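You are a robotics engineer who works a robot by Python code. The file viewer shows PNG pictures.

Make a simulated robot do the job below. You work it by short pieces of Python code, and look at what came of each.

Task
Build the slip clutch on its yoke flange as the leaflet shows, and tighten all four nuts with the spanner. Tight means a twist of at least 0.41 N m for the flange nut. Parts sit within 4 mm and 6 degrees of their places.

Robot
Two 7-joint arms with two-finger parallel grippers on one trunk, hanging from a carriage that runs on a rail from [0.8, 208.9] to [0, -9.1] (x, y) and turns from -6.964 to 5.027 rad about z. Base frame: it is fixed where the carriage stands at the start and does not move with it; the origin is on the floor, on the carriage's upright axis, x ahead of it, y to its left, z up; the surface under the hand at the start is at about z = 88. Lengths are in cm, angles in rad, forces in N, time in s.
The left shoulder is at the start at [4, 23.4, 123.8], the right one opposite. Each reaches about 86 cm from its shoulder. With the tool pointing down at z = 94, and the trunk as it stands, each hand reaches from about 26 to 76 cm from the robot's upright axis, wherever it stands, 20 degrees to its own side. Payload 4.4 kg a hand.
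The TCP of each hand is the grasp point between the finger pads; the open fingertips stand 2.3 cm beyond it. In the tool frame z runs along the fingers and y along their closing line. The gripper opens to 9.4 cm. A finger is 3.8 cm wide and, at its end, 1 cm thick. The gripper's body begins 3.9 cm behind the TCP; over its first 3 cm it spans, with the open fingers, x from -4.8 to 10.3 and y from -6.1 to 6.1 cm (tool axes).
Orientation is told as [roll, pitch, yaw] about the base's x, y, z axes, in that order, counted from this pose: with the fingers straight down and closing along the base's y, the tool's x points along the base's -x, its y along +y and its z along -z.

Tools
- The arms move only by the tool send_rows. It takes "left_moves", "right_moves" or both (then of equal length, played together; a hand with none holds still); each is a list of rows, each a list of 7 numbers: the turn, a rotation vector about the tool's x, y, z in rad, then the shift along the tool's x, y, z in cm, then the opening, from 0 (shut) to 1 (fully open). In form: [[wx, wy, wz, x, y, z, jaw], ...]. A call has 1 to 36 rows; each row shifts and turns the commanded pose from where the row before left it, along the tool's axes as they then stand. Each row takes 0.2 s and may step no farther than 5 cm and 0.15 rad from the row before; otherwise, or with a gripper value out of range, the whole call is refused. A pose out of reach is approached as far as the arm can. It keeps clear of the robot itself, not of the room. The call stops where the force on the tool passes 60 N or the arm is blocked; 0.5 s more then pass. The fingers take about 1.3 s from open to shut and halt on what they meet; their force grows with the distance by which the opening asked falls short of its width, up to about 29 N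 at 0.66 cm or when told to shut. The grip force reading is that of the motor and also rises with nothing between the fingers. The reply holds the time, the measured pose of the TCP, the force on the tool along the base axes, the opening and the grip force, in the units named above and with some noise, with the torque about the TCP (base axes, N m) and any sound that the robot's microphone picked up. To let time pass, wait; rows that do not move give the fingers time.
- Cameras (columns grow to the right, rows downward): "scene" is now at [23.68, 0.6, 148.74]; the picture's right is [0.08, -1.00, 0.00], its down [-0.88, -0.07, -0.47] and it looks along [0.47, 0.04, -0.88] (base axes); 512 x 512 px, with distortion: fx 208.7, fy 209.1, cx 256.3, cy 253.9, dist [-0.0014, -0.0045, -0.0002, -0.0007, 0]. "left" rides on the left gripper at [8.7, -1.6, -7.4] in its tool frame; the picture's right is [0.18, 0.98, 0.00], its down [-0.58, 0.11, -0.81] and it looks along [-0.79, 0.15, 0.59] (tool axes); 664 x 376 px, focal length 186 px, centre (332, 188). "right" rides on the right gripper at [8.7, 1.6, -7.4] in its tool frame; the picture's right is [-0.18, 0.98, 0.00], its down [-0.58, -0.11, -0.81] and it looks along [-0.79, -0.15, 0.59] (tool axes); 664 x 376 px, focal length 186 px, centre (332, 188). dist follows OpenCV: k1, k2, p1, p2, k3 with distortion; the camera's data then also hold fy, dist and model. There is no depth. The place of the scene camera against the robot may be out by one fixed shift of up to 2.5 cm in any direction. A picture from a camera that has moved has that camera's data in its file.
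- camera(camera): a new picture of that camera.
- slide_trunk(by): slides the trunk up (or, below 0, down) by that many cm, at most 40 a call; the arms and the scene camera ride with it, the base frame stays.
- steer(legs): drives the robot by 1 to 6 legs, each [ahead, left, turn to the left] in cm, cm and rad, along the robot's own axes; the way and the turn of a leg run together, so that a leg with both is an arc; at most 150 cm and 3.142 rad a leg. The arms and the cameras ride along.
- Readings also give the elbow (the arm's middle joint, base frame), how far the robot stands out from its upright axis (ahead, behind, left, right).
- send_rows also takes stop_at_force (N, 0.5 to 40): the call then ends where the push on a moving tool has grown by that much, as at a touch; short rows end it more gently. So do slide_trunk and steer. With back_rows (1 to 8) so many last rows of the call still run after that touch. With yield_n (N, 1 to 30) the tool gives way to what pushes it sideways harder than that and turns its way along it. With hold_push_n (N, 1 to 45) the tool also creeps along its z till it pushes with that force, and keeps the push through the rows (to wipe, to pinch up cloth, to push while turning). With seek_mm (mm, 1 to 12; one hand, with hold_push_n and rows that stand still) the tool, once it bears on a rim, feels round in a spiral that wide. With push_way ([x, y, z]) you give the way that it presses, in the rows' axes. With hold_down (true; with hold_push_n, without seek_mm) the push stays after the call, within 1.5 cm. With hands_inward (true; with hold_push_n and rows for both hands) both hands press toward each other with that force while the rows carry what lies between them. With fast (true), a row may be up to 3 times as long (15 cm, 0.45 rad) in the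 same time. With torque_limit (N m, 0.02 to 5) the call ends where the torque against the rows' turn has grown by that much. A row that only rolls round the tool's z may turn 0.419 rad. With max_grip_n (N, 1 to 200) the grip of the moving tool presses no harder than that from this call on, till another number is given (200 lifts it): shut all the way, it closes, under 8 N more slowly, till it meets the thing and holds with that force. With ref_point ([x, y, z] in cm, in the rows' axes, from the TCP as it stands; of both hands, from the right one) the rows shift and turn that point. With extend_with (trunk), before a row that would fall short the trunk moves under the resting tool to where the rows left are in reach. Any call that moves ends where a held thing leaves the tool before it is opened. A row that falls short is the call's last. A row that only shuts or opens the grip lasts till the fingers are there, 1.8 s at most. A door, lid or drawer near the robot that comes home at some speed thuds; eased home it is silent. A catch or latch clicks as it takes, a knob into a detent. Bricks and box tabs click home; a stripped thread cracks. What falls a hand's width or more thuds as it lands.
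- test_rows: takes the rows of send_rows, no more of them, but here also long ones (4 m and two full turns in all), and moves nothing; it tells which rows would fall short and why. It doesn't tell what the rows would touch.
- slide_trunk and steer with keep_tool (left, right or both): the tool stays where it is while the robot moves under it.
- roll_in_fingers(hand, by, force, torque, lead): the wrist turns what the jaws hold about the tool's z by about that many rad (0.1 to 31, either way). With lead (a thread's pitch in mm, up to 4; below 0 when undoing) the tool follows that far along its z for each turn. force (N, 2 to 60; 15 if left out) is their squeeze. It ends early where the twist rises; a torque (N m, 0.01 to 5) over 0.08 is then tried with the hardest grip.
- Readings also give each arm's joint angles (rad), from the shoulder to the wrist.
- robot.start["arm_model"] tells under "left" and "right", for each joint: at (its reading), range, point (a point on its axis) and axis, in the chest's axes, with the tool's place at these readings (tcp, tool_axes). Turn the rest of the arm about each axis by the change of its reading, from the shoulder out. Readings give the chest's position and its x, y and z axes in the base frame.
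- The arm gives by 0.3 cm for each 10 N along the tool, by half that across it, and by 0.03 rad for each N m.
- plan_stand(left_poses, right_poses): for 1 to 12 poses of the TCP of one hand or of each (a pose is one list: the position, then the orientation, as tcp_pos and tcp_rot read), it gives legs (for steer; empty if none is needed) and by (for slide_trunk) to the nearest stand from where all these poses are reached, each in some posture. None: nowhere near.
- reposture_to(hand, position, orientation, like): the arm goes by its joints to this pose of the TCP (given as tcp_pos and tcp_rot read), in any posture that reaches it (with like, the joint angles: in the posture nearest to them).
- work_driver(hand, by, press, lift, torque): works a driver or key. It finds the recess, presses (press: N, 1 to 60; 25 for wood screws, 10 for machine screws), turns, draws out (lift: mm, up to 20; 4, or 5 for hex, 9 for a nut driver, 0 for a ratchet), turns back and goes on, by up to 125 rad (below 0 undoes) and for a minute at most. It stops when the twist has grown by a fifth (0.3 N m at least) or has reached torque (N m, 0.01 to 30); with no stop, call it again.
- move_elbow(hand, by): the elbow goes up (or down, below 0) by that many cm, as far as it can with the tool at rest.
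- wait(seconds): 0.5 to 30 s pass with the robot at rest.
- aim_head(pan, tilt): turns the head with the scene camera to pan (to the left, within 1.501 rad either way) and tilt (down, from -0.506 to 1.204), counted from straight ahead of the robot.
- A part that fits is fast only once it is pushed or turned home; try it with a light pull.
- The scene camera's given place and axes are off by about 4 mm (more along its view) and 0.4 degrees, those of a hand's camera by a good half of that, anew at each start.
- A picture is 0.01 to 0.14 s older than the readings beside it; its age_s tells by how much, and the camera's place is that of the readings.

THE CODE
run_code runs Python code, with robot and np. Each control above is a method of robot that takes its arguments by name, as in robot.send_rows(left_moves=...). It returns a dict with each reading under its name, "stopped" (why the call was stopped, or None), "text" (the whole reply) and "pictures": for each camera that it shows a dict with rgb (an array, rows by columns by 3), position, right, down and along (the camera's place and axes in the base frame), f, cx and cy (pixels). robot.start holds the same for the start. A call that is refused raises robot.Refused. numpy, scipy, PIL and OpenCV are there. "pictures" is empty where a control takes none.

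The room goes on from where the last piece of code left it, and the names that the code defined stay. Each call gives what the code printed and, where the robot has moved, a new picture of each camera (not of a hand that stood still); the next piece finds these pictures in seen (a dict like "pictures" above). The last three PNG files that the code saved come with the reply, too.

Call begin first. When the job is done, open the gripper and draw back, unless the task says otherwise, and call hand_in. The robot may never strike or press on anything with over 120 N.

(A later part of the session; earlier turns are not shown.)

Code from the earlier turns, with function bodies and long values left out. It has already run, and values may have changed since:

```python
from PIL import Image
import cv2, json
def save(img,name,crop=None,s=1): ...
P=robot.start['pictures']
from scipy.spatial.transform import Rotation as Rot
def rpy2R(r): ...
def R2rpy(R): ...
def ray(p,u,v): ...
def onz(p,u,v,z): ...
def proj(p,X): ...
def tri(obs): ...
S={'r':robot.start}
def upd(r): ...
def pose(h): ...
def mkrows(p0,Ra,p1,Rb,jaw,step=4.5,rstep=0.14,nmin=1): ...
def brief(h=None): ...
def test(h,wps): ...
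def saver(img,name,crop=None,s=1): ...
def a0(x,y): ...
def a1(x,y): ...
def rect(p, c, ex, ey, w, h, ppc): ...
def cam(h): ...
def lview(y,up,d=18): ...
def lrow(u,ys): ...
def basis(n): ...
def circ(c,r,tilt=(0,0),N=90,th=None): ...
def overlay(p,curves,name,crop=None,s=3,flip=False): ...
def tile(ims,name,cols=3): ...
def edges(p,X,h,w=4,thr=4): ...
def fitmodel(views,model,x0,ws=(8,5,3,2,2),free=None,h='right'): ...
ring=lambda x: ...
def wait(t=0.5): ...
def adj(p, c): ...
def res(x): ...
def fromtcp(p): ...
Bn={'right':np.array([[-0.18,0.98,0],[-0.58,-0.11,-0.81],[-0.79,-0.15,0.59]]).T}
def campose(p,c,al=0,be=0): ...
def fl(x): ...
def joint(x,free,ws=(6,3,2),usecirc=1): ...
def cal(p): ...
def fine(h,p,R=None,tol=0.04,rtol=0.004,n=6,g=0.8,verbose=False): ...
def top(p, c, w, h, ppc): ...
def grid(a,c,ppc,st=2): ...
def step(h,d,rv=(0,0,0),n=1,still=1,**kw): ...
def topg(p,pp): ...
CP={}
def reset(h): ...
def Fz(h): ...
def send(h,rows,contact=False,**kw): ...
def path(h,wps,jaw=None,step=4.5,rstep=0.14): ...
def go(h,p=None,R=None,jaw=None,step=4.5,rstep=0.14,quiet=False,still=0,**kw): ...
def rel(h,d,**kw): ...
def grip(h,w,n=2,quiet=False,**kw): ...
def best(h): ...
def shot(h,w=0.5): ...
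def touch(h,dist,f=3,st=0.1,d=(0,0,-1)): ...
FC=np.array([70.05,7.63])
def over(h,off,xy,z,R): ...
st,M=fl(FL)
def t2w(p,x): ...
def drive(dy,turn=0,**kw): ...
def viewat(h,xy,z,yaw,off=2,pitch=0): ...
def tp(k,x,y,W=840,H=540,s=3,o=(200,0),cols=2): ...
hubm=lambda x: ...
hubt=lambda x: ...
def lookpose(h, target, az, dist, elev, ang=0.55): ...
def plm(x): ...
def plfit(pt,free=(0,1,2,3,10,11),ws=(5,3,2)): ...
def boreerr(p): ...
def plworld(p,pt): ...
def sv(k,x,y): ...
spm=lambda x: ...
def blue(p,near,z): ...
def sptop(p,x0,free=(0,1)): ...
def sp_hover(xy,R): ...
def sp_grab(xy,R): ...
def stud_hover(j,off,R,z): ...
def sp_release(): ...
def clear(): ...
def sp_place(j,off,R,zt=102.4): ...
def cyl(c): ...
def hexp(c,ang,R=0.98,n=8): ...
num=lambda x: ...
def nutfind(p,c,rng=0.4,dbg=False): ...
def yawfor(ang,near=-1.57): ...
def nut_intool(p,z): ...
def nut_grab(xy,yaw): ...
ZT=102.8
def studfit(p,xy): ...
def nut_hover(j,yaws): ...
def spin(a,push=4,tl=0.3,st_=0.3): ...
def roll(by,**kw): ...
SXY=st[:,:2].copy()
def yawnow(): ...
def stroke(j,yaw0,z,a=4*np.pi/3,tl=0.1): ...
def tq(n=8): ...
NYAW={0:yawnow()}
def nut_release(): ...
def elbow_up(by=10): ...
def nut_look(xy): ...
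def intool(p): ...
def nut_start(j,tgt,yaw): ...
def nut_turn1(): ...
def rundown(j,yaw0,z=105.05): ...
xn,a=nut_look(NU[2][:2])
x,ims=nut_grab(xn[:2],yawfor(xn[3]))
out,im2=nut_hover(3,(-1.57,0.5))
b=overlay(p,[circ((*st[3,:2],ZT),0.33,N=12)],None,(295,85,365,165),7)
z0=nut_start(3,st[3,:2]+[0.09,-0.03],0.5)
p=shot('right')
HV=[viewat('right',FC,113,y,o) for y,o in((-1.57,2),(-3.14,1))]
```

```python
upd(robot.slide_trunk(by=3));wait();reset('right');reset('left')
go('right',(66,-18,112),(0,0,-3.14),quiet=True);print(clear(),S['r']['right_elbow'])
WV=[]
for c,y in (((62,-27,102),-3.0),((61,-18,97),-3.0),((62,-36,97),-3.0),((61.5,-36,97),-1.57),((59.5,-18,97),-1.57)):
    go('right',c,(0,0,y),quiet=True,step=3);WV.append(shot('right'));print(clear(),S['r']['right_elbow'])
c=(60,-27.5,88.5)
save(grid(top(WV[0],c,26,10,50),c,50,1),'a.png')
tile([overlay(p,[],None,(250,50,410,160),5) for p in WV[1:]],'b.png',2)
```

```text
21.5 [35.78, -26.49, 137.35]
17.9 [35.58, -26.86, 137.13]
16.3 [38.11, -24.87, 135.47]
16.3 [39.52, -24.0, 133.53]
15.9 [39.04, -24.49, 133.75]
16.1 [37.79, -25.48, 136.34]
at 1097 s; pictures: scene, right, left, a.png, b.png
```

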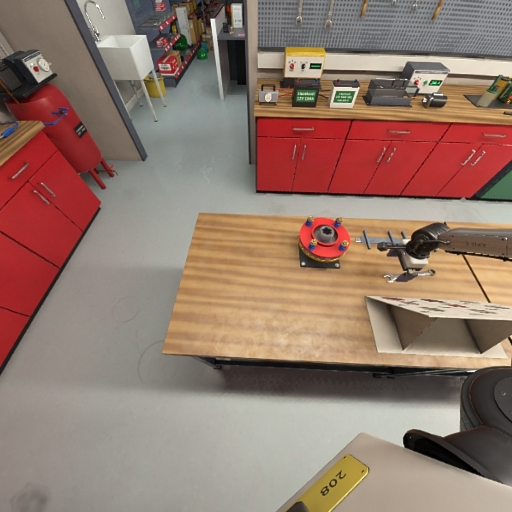

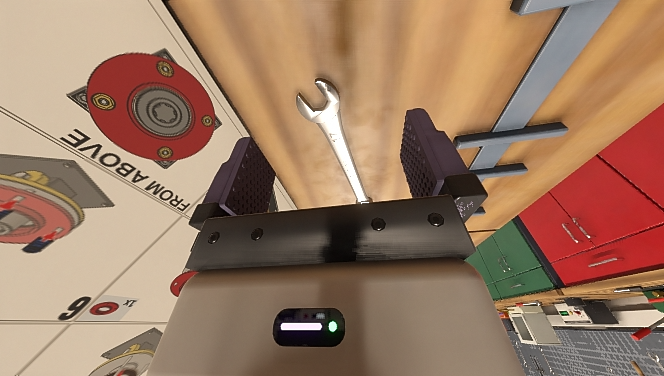

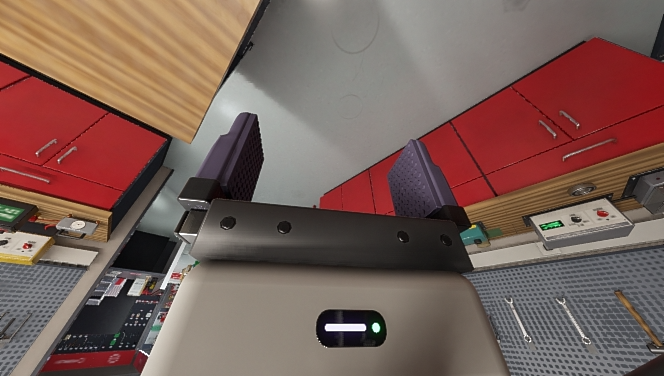

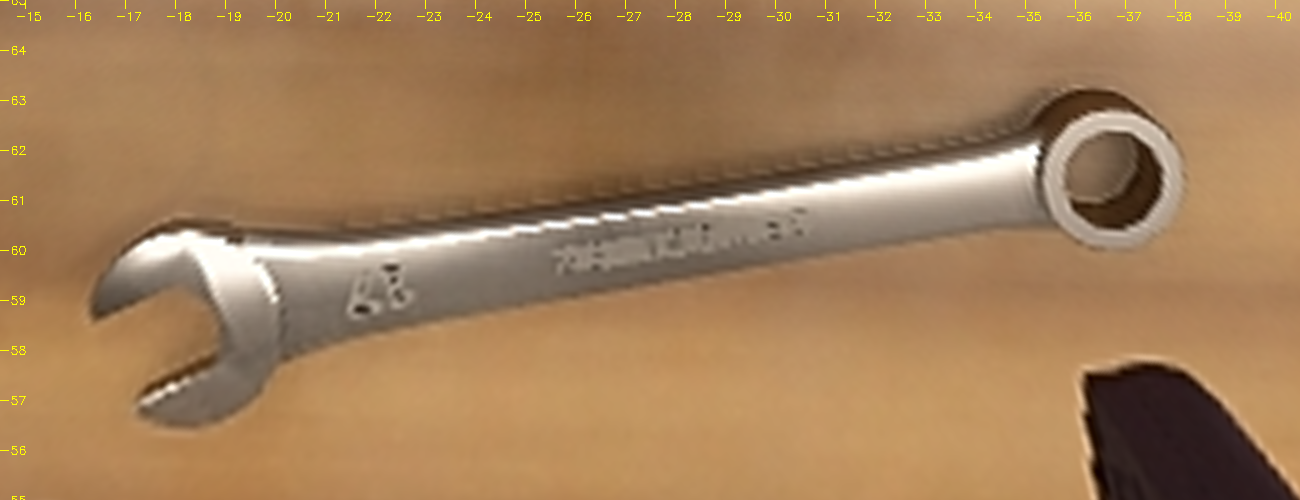

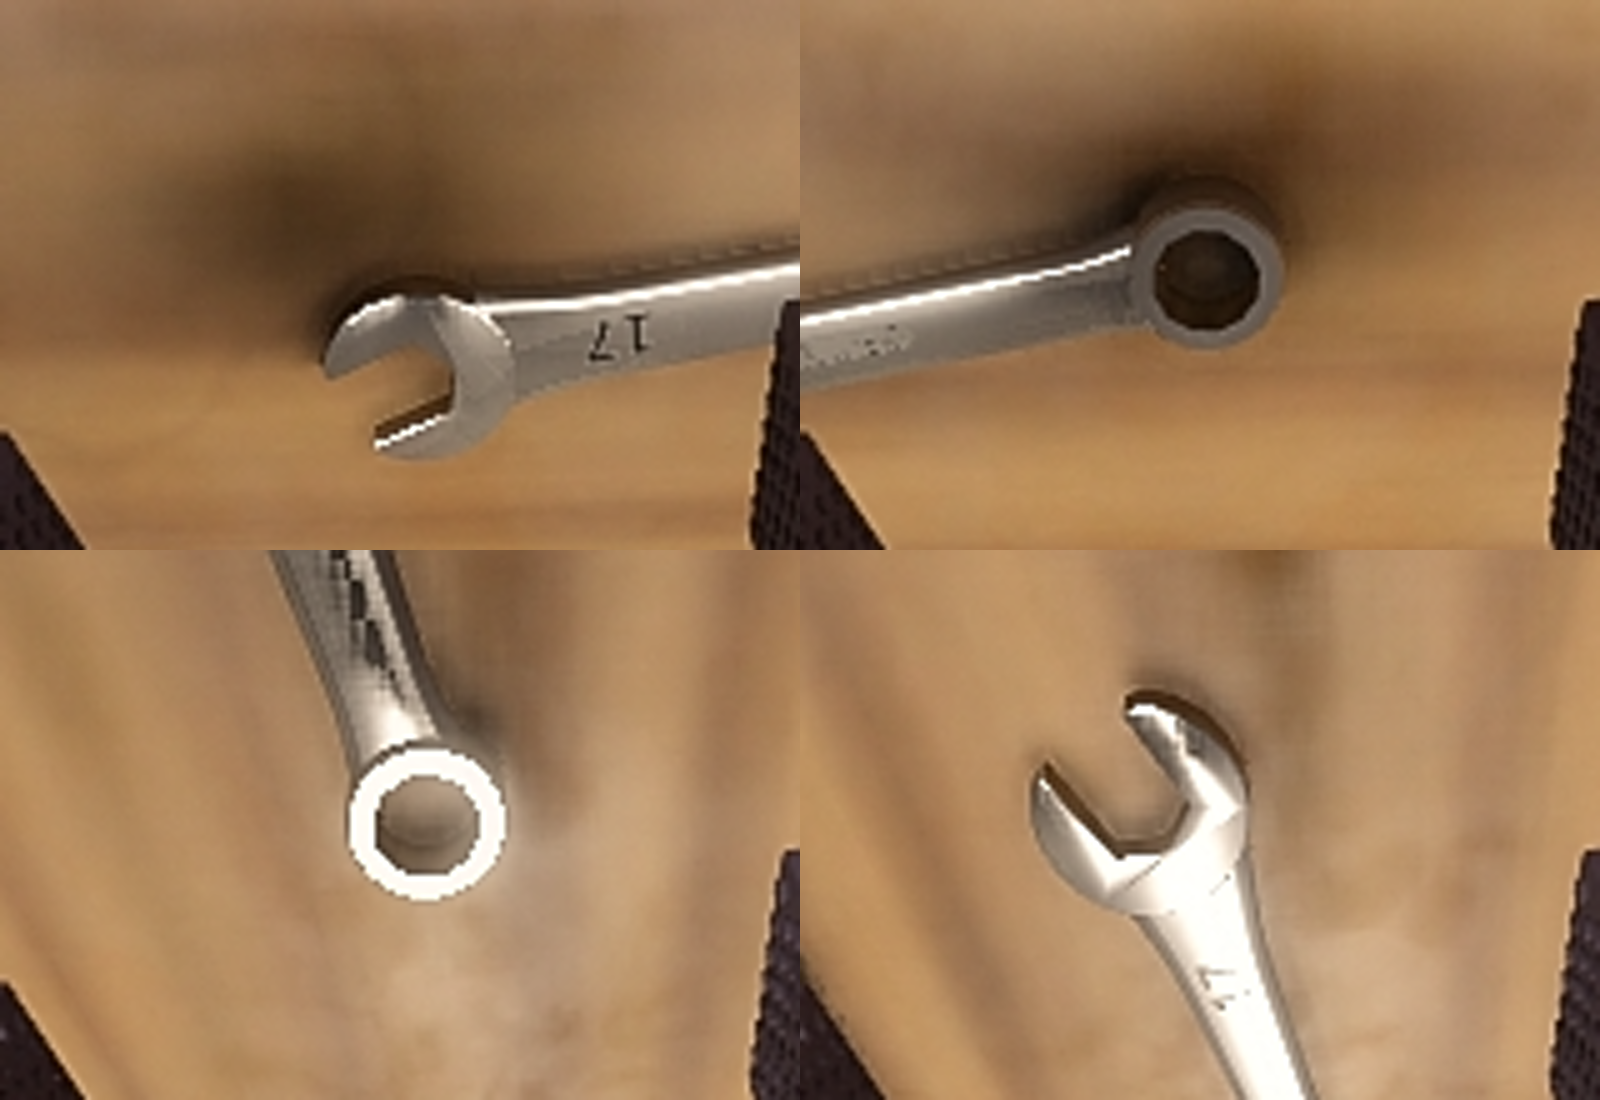

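```python
RW=rpy2R((0,0,-1.41))
go('right',(59.6,-23.5,93),RW,jaw=3.4/9.4,step=1.5);print(clear())
p=shot('right');WV.append(p)
def ttop(p,z,c=(4,0),w=8,h=12,ppc=70):
    # top view in tool axes: tool +x up, tool +y right
    q=intool(p);a=rect(q,(-c[0],c[1],-z),[0,1,0],[1,0,0],w,h,ppc);H,W=a.shape[:2]
    for x in range(int(c[0]-h/2),int(c[0]+h/2)+1):
        v=int(H/2-(x-c[0])*ppc);cv2.line(a,(0,v),(10,v),(255,255,0),1);cv2.putText(a,str(x),(12,v+4),0,.4,(255,255,0),1)
    for y in range(int(c[1]-w/2),int(c[1]+w/2)+1):
        u=int(W/2+(y-c[1])*ppc);cv2.line(a,(u,0),(u,10),(255,255,0),1);cv2.putText(a,str(y),(u-4,22),0,.4,(255,255,0),1)
    u=int(W/2-c[1]*ppc)
    for v in range(0,H,12): a[v:v+2,u]=(0,255,0)
    return a
c=(59.5,-21,88.6)
tile([ttop(p,p['tcp'][2]-88.6,(2,0),8,14,60)]+[grid(top(WV[1],c,12,8,60),c,60,1)],'a.png',2)
```

```text
right p [ 59.38 -23.62  92.96] r [-0.001 -0.002 -1.409] F [-0.2, -0.1, 0.1] T [0.02, 0.0, -0.02] w 6.07 g 0.0 q [ 0.78  1.57 -1.74  1.34 -1.25  0.65 -1.54] t 1098.5 
14.6
at 1099 s; pictures: scene, right, a.png
```

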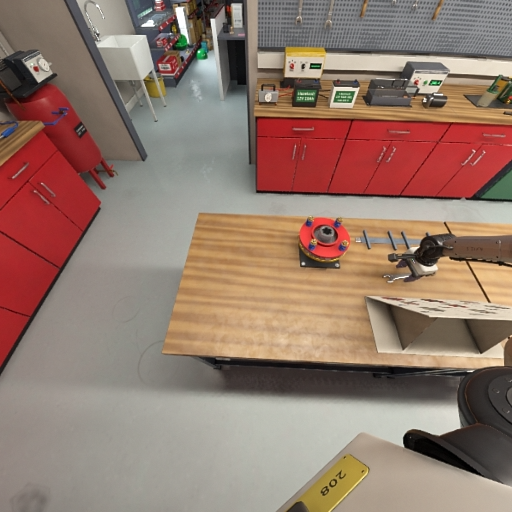

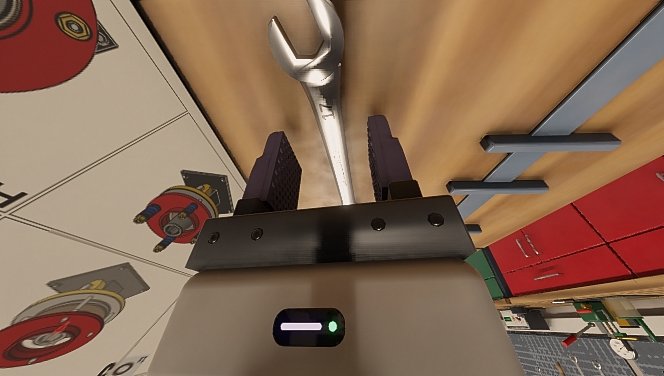

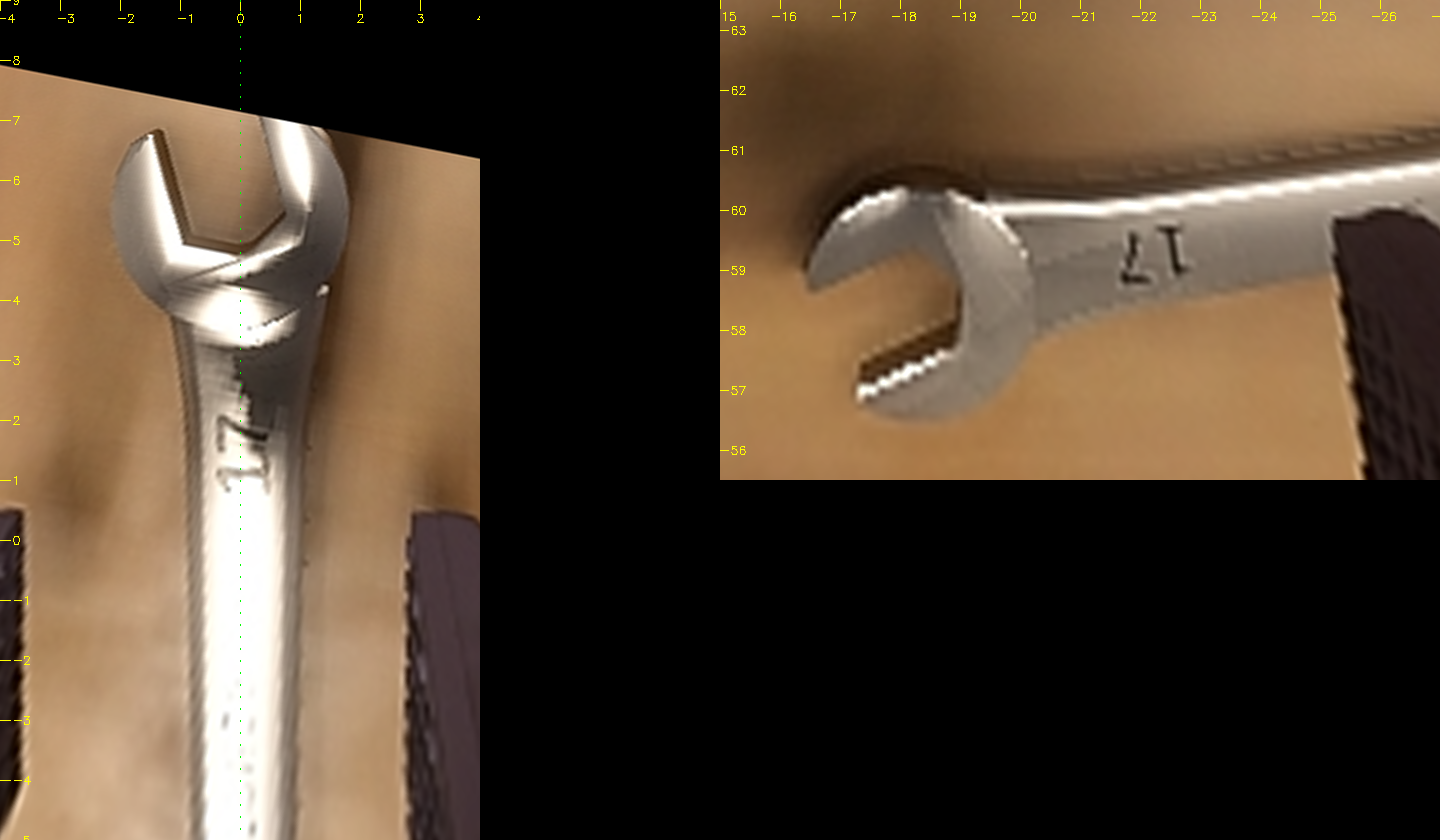

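```python
gp=p['tcp']+p['R']@np.array([0.4,0.06,0])
r=go('right',(*gp[:2],91.0),RW,step=0.5,stop_at_force=4,quiet=True);assert not r['stopped']
r=rel('right',(0,0,-1.1),step=0.1,stop_at_force=3);assert r['stopped'];print(clear())
p=shot('right');W0=p;GP0=pose('right');print(S['r']['right_mean force'])
a=ttop(p,1.7,(2,0),8,14,60)
grip('right',0,n=2,max_grip_n=200);assert S['r']['right_width']>1.3
rel('right',(0,0,1.5),step=0.4,quiet=True);rel('right',(0,0,4),step=1)
p=shot('right');W1=p
tile([a,ttop(p,1.7,(2,0),8,14,60)],'a.png',2)
```

```text
right p [ 59.32 -23.38  90.4 ] r [-0.003 -0.002 -1.406] F [-0.6, -0.7, 1.0] T [0.01, 0.05, 0.01] w 3.35 g 0.1 q [ 0.74  1.52 -1.76  1.28 -1.2   0.6  -1.57] t 1103.3 STOP stopped in row 9 (right hand): the force on the tool changed by as much as was asked; the commanded pose now lies on the row's line, as far along as the tool got
13.6
[-0.22, -0.09, 0.18]
right p [ 59.33 -23.3   90.27] r [-0.003 -0.002 -1.409] F [-0.2, 0.0, -0.5] T [0.0, 0.02, 0.03] w 2.0 g 29.1 q [ 0.74  1.52 -1.76  1.28 -1.21  0.6  -1.56] t 1105.0 
right p [ 59.48 -23.25  95.78] r [-0.003 -0.003 -1.409] F [-0.8, -0.2, -1.0] T [-0.03, 0.01, -0.03] w 2.0 g 28.6 q [ 0.79  1.64 -1.68  1.41 -1.31  0.71 -1.49] t 1107.5
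at 1108 s; pictures: scene, right, a.png
```

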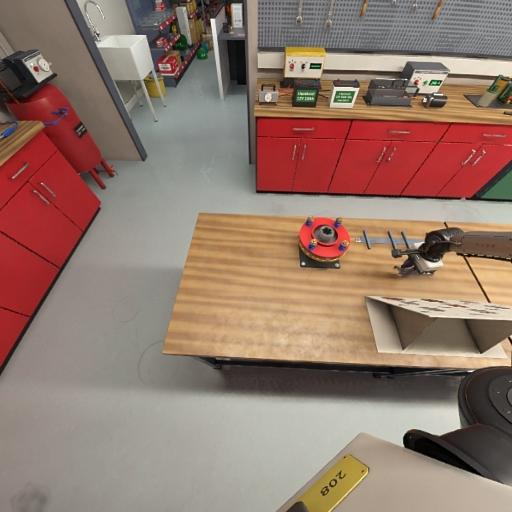

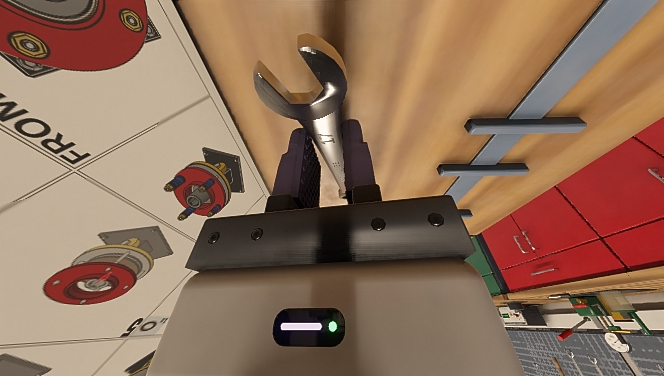

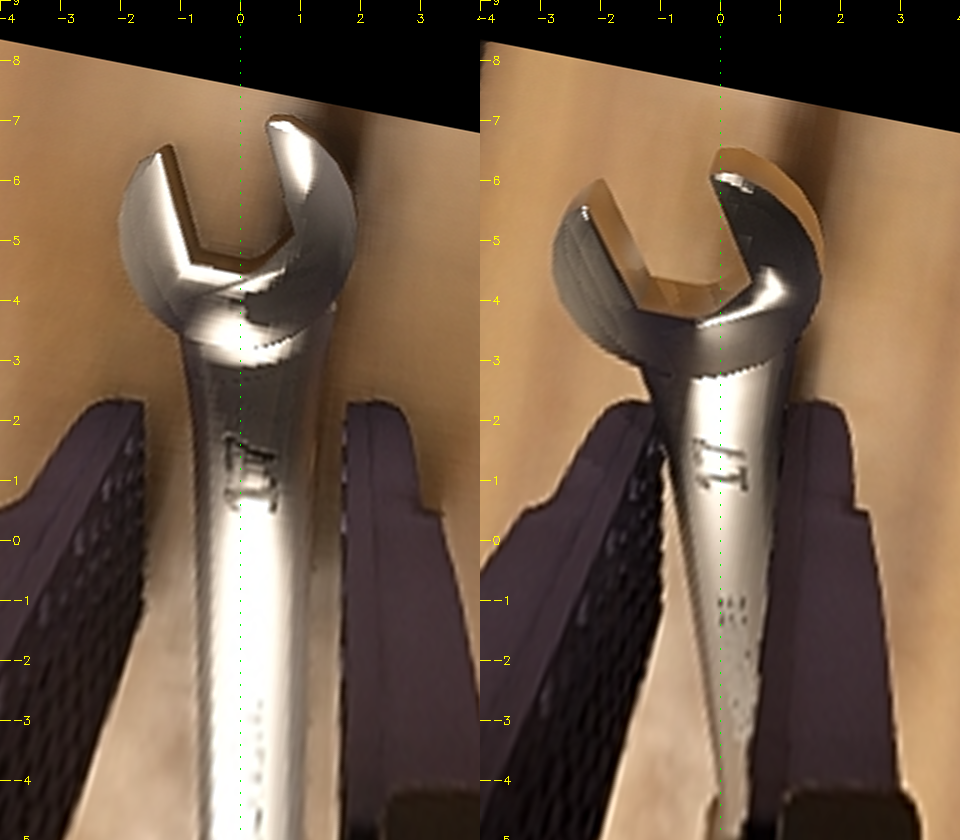

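```python
pS=robot.camera(camera='scene')['pictures']['scene'];save(pS,'b.png',(360,210,470,310),8)
r=go('right',GP0[0]+[0,0,1.0],step=0.4,stop_at_force=5)
if not r['stopped']: r=rel('right',(0,0,-1.3),step=0.1,stop_at_force=3)
p=shot('right');a=ttop(p,1.7,(2,0),8,14,60)
Image.fromarray(a).save('a.png')
```

```text
right p [ 59.3  -23.23  91.38] r [-0.002 -0.003 -1.409] F [-0.2, 0.2, -1.2] T [-0.06, -0.04, 0.01] w 2.02 g 29.3 q [ 0.73  1.54 -1.72  1.31 -1.24  0.62 -1.54] t 1110.7 
right p [ 59.46 -23.12  90.4 ] r [-0.003 -0.002 -1.409] F [0.1, -0.3, -0.3] T [0.0, 0.01, -0.02] w 1.99 g 29.5 q [ 0.72  1.52 -1.73  1.28 -1.21  0.61 -1.56] t 1113.5 STOP stopped in row 11 (right hand): the force on the tool changed by as much as was asked; the commanded pose now lies on the row's line, as far along as the tool got
at 1114 s; pictures: scene, right, b.png, a.png
```

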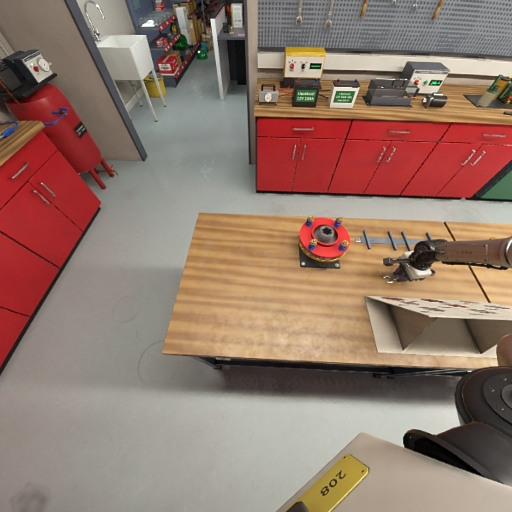

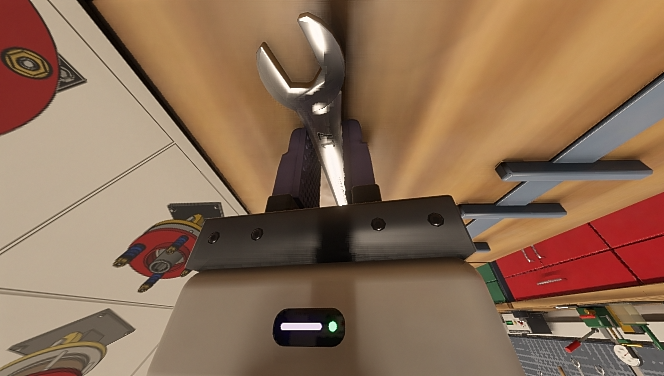

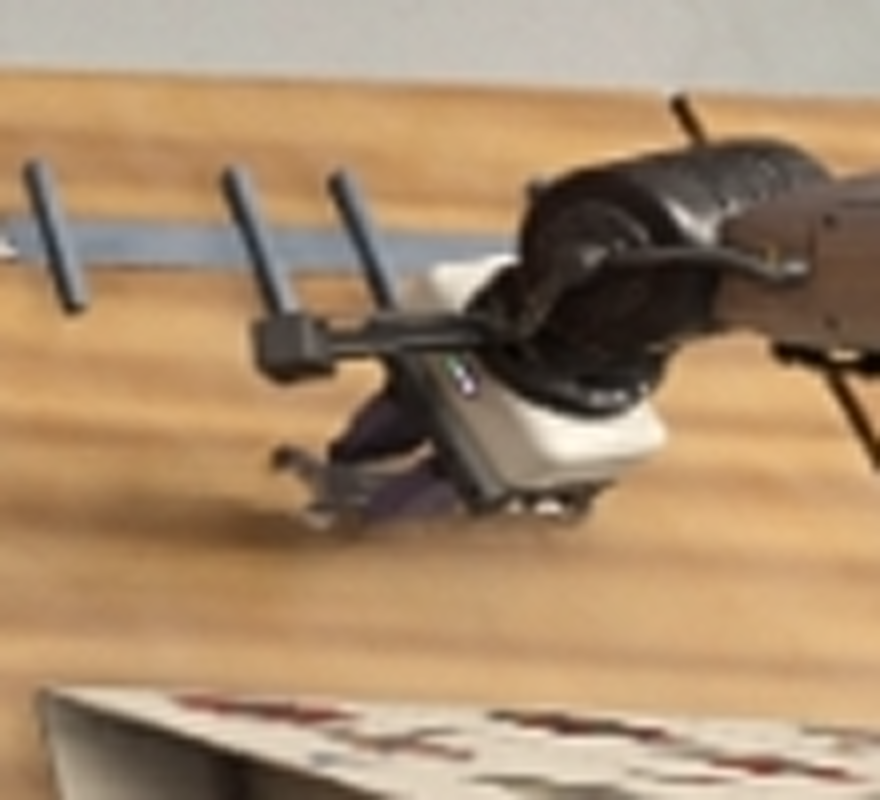

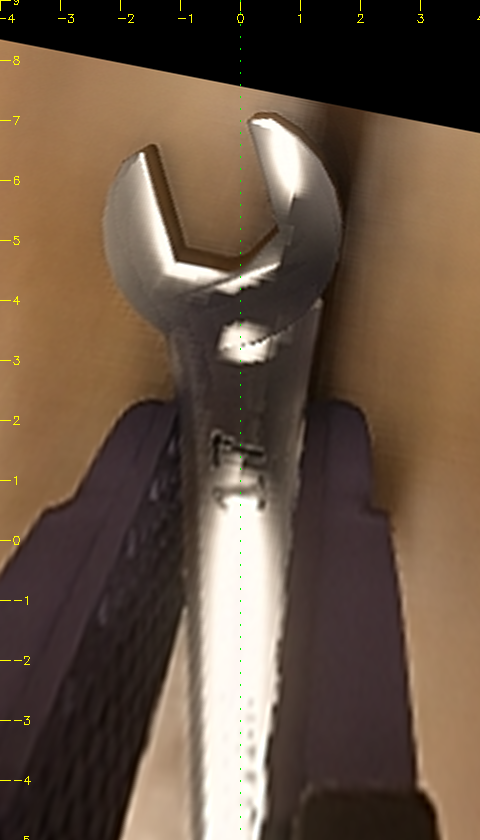

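```python
RW=rpy2R((0,0,-1.40));ex=RW[:,0];G0=np.array([59.42,-23.2,90.42])
for d in (7,8.2,9.4,10.6,11.8):
    grip('right',3.0,n=1,quiet=True)
    rel('right',(0,0,0.3),quiet=True)
    r=go('right',G0-ex*(d-5.45)+[0,0,0.2],RW,step=0.5,stop_at_force=4,quiet=True);assert not r['stopped']
    r=go('right',G0-ex*(d-5.45),RW,step=0.1,stop_at_force=3,quiet=True)
    grip('right',0,n=2,quiet=True);print(d,S['r']['right_width'],S['r']['right_gripper_force'],pose('right')[0],clear())
p=shot('right');save(ttop(p,1.7,(2,0),8,14,60),'a.png')
```

```text
7 1.87 29.5 [ 59.63 -24.61  90.42] 13.7
8.2 1.82 28.9 [ 59.8  -25.93  90.31] 13.7
9.4 1.74 29.3 [ 59.97 -27.06  90.49] 13.8
10.6 1.68 29.8 [ 60.39 -28.23  90.45] 13.8
11.8 1.66 29.2 [ 60.61 -29.47  90.49] 13.6
at 1137 s; pictures: scene, right, a.png
```

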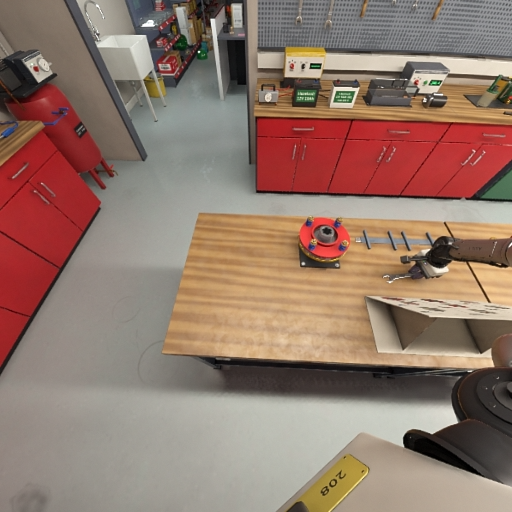

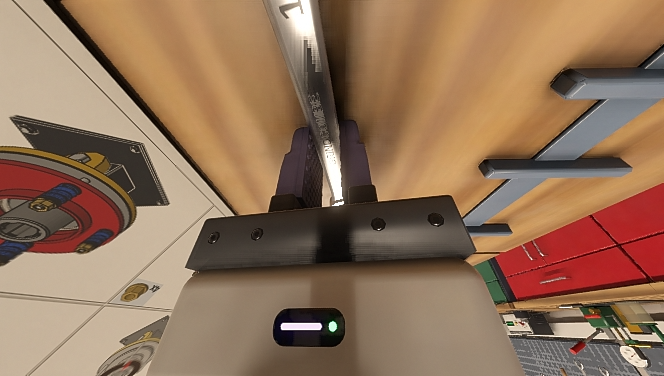

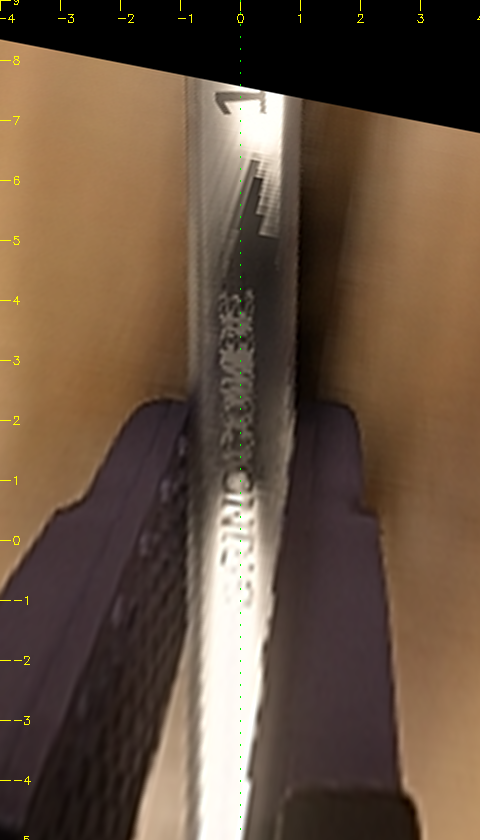

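```python
def regrip(d):
    grip('right',3.0,n=1,quiet=True)
    rel('right',(0,0,0.3),quiet=True)
    r=go('right',G0-ex*(d-5.45)+[0,0,0.3],RW,step=0.5,stop_at_force=4,quiet=True);assert not r['stopped']
    r=rel('right',(0,0,-0.8),step=0.1,stop_at_force=3,quiet=True)
    grip('right',0,n=2,quiet=True);print(d,S['r']['right_width'],S['r']['right_gripper_force'],pose('right')[0],clear())
regrip(10.2)
pa=shot('right');T0,F0=tq(10);print(T0,F0)
rel('right',(0,0,2.5),step=0.5)
pb=shot('right');T1,F1=tq(10);print(T1,F1);pc=shot('right')
tile([ttop(q,1.7,(2,0),5,12,70) for q in(pa,pb,pc)],'a.png',3)
```

```text
right p [ 60.29 -27.83  90.29] r [-0.003  0.007 -1.401] F [0.3, -0.6, -0.4] T [-0.01, 0.02, 0.0] w 2.98 g 0.0 q [ 0.64  1.49 -1.7   1.1  -0.96  0.64 -1.85] t 1140.7 STOP stopped in row 5 (right hand): the force on the tool changed by as much as was asked; the commanded pose now lies on the row's line, as far along as the tool got
10.2 1.74 29.2 [ 60.03 -27.82  90.35] 13.7
[-0.068 -0.02  -0.004] [-0.167 -0.069  0.514]
right p [ 60.32 -27.82  92.91] r [-0.005  0.007 -1.4  ] F [-1.0, -0.5, -2.3] T [-0.01, 0.01, -0.03] w 1.74 g 28.4 q [ 0.66  1.55 -1.67  1.17 -1.03  0.67 -1.8 ] t 1148.7 
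[-0.017 -0.013 -0.006] [-0.075  0.002 -1.211]
at 1155 s; pictures: scene, right, a.png
```

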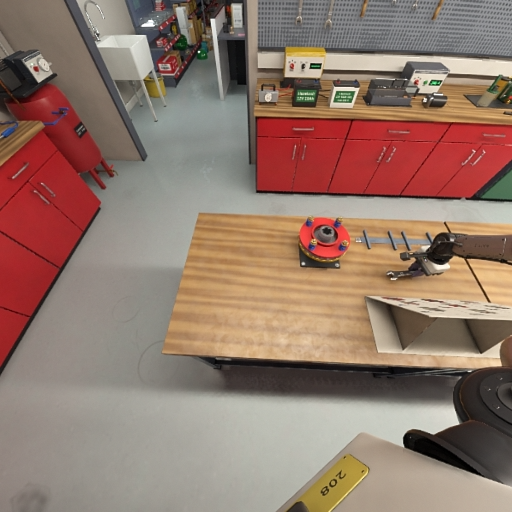

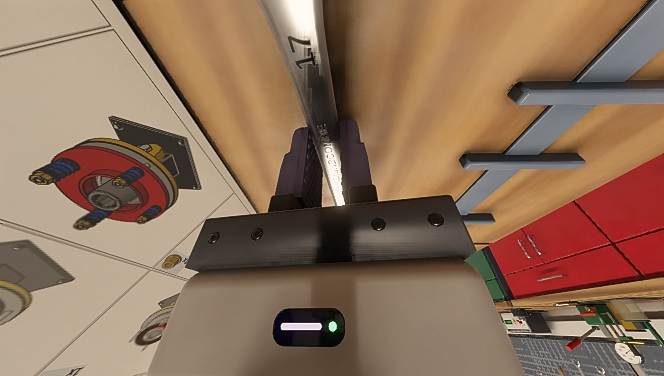

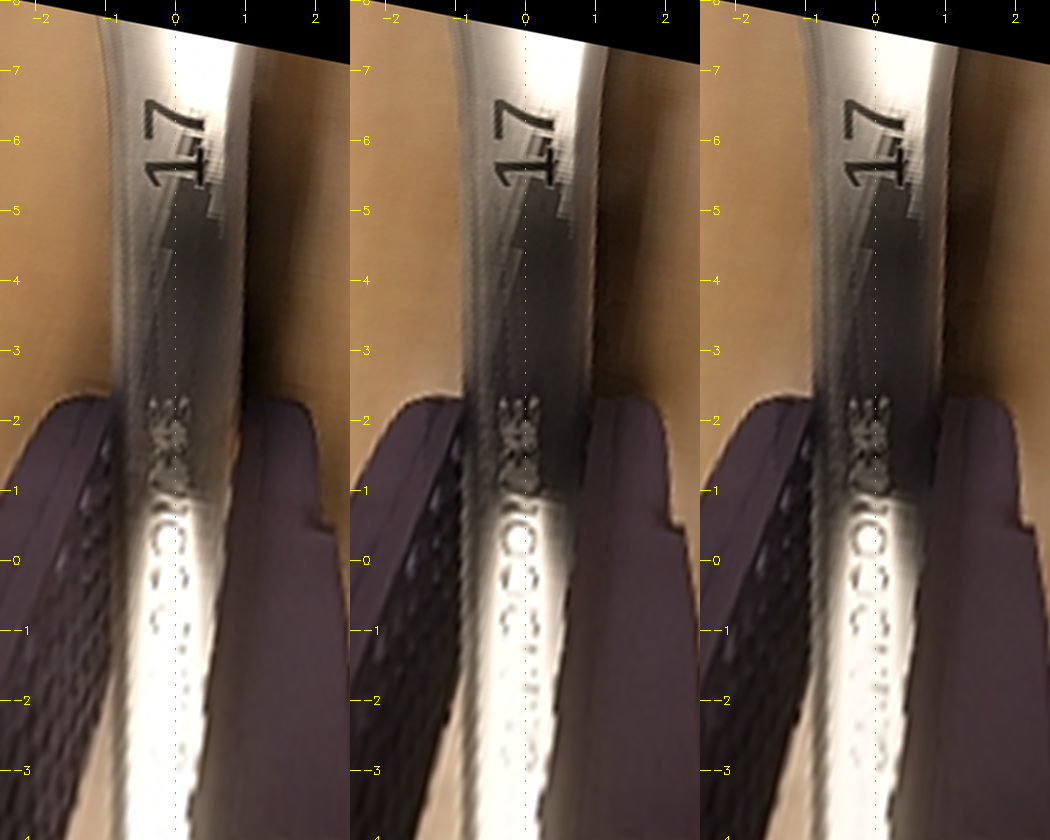

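```python
def tt2(p,z,c,w,h,ppc,gam=0.7):
    a=ttop(p,z,c,w,h,ppc);return np.clip(255*(a/255.)**gam,0,255).astype(np.uint8)
A=tt2(W0,1.62,(5.5,0),5,4,170);B=tt2(W0,1.78,(0.2,0),3,6,170);C=tt2(pc,1.78,(5.05,0),3,6,170)
Image.fromarray(A).save('a.png');tile([B,C],'b.png',2)
```

```text
at 1155 s; pictures: a.png, b.png
```

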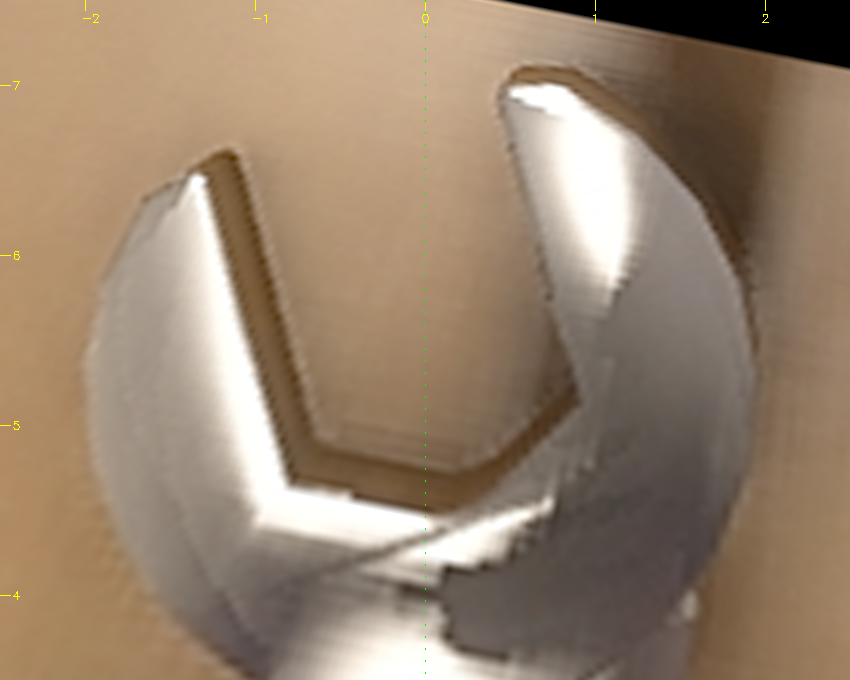

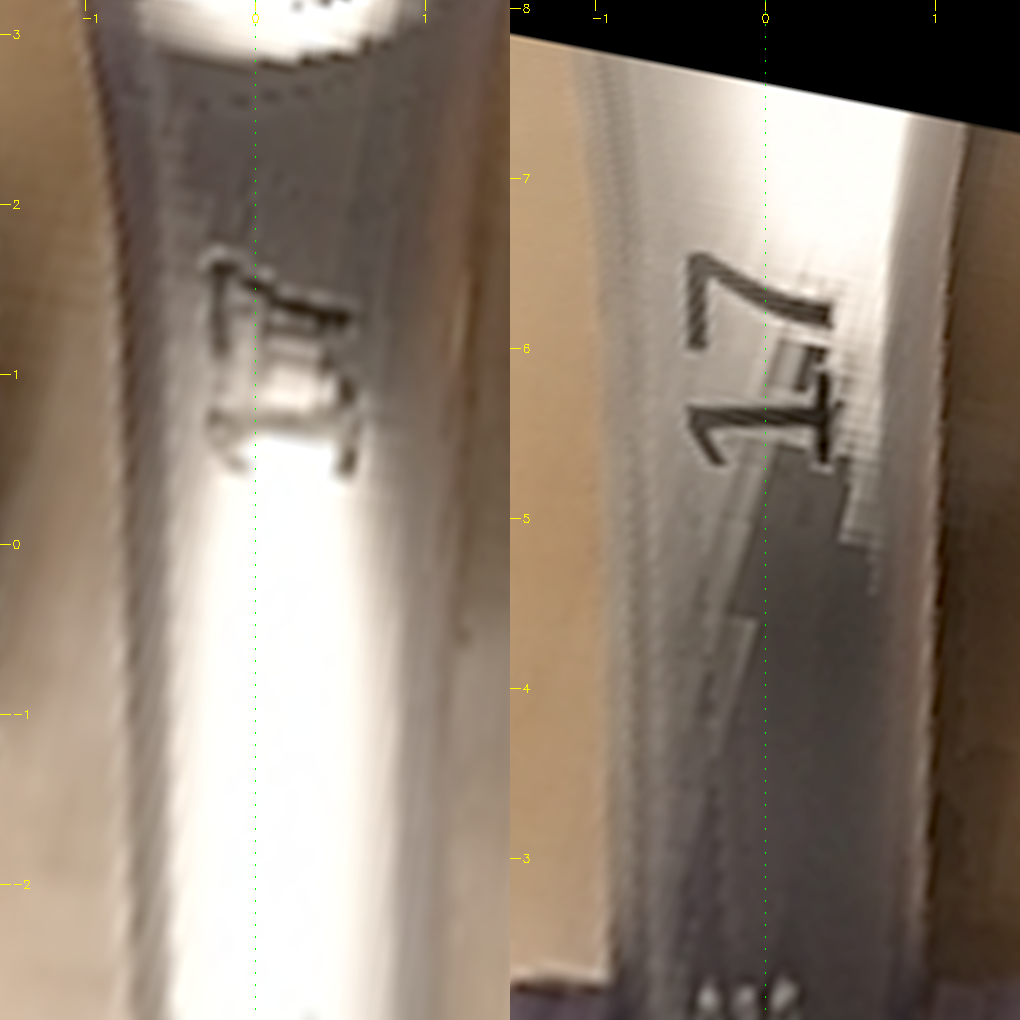

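```python
JC=np.array([10.28,-0.29,0]);JA=np.radians(15.3);REF=pc
def inhand(p):
    out=[]
    for c,h in(((6.0,0),1.8),((1.6,0),1.6)):
        f=lambda q:cv2.cvtColor(rect(intool(q),(-c[0],c[1],-1.78),[0,1,0],[1,0,0],1.2,h,80),cv2.COLOR_RGB2GRAY).astype(np.float32)
        A,B=f(REF),f(p);A=np.log(A+10);B=np.log(B+10);A=A-cv2.GaussianBlur(A,(0,0),9);B=B-cv2.GaussianBlur(B,(0,0),9)
        try:
            cc,W=cv2.findTransformECC(A,B,np.eye(2,3,dtype=np.float32),cv2.MOTION_TRANSLATION);out.append((round(cc,2),round(float(-W[1,2]/80),3),round(float(W[0,2]/80),3)))
        except Exception as e: out.append(None)
    return out
def goyaw(p,psi,**kw):
    y=PSI[0];n=int(np.ceil(abs(psi-y)/1.5)) or 1;p0=CP['right'][0]
    wps=[(p0+(np.array(p)-p0)*(k+1)/n,(0,0,y+(psi-y)*(k+1)/n)) for k in range(n)]
    PSI[0]=psi;return send('right',path('right',wps,step=kw.pop('step',2.5),rstep=kw.pop('rstep',0.1)),**kw)
PSI=[-1.40]
def nutview(j,psi,ang):
    R=rpy2R((0,0,psi));t=np.r_[SXY[j],108.3]-R@np.array([4.5,3.2,0])
    goyaw(t,psi);p=shot('right')
    x,sc=nutfind(p,(*SXY[j],102.7),0.35);x[5]=0.5
    x=fitmodel([dict(p,h='none')],lambda x:num(x)[:1],x,ws=(2,1.5),free=[0,1,3])
    print('nut',j,'offset',x[:2]-SXY[j],'corner deg',np.degrees(x[3])%60,'expected',np.degrees(ang)%60,'inhand',inhand(p),'clear',clear())
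    return x,overlay(p,num(x)[:1],None,None,8),p
rel('right',(0,0,108.3-CP['right'][0][2]),step=2,quiet=True)
psi=np.radians(-59.7)
xn,a,p=nutview(0,psi,NYAW[0]);tile([a,ttop(p,1.7,(4,0),5,8,80)],'a.png')
```

```text
fit [ 64.585   2.224 102.7     0.239   0.98    0.5  ] med 0.31 n 46
nut 0 offset [0.135 0.114] corner deg 13.709431932894372 expected 15.618408576966829 inhand [(0.82, 0.003, -0.001), (0.74, 0.004, 0.003)] clear 20.4
at 1160 s; pictures: scene, right, a.png
```

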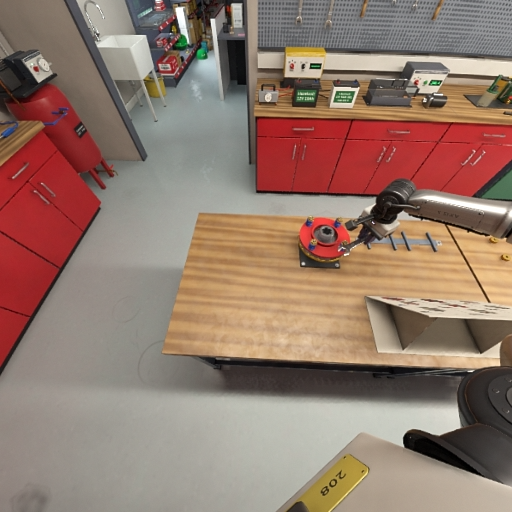

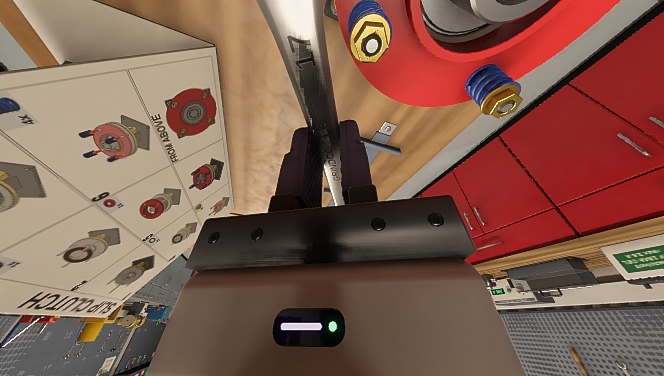

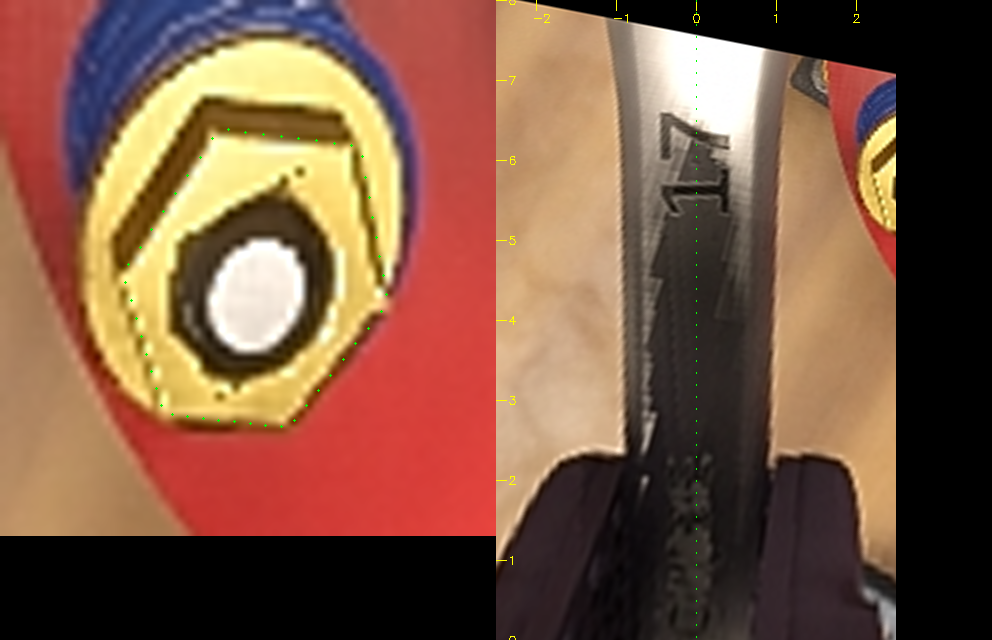

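```python
def jawpose(xy,psi,back,z=104.45,lat=0):
    R=rpy2R((0,0,psi));u=-np.array([np.cos(psi+JA),np.sin(psi+JA),0]);v=np.cross([0,0,1],u)
    t=np.r_[xy,0]-R@JC-u*back+v*lat;t[2]=z;return t
N0xy=SXY[0]+[0.05,0.04];psi=np.radians(14.3-60-15.3)
goyaw(jawpose(N0xy,psi,3.2,108.3),psi);goyaw(jawpose(N0xy,psi,3.2),psi,step=1);brief('right')
Bn['left']=Rot.from_matrix([rpy2R(robot.start['left_tcp_rot']).T@np.stack([P['left'][k] for k in('right','down','along')],1)]).mean().as_matrix()
tl,Rl=lookpose('left',(*N0xy,102.3),2.75,24,0.42,0.45);print(tl,R2rpy(Rl))
reset('left');test('left',[((42,30,122),Rl),(tl,Rl)])
```

```text
right p [ 71.89  -9.14 104.39] r [ 0.004 -0.004 -1.062] F [-1.1, 0.0, -1.2] T [-0.01, -0.02, 0.0] w 1.74 g 29.0 q [ 0.77  1.4  -1.09  1.3  -1.62  1.24 -1.61] t 1162.1 
[ 55.412   7.634 112.04 ] [-0.    -0.701 -0.392]
left hand would fall short: row 3 (row 3: joint 2 at its end (1 is at the shoulder); short by 8.8 cm and 0.0 rad; no clear posture reaches the last pose from here; with extend_with the robot looks for a place from which the rows are in reach)
at 1162 s; pictures: scene, right
```

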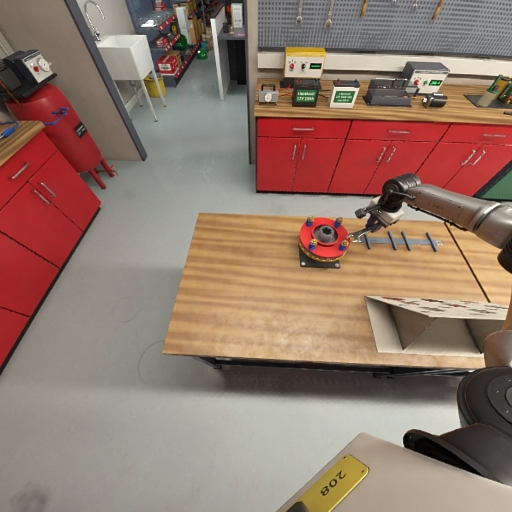

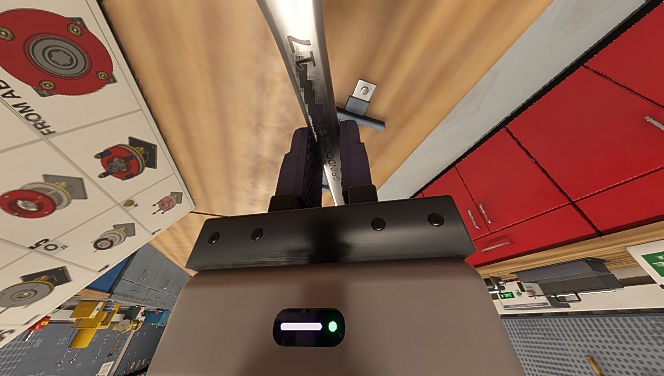

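```python
def jawnow():
    p,R=pose('right');return p+R@(JC+[0,0,2.3])
def slide(xy,psi,z=104.45,lat=0,f=3):
    r=goyaw(jawpose(xy,psi,-0.5,z,lat),psi,step=0.11,stop_at_force=f);wait(1)
    u=-np.array([np.cos(psi+JA),np.sin(psi+JA),0]);v=np.cross([0,0,1],u);d=jawnow()-np.r_[xy,0];F=np.array(S['r']['right_mean force'])
    p=shot('right',0)
    print('stopped',bool(r['stopped']),'short %.2f lat %.2f jaw bottom z %.2f'%(-d@u,d@v,d[2]),'F along %.1f lat %.1f z %.1f'%(F@u,F@v,F[2]+1.2),'T',S['r']['right_torque'],inhand(p))
    return -d@u,r
sh_,r=slide(N0xy,psi)
pS=robot.camera(camera='scene')['pictures']['scene'];save(pS,'b.png',(310,205,390,275),12)
```

```text
stopped True short 1.55 lat -0.05 jaw bottom z 102.16 F along -1.8 lat -0.7 z 0.2 T [-0.06, -0.06, -0.12] [(0.66, 0.001, 0.003), (0.52, 0.003, 0.007)]
at 1167 s; pictures: scene, right, b.png
```

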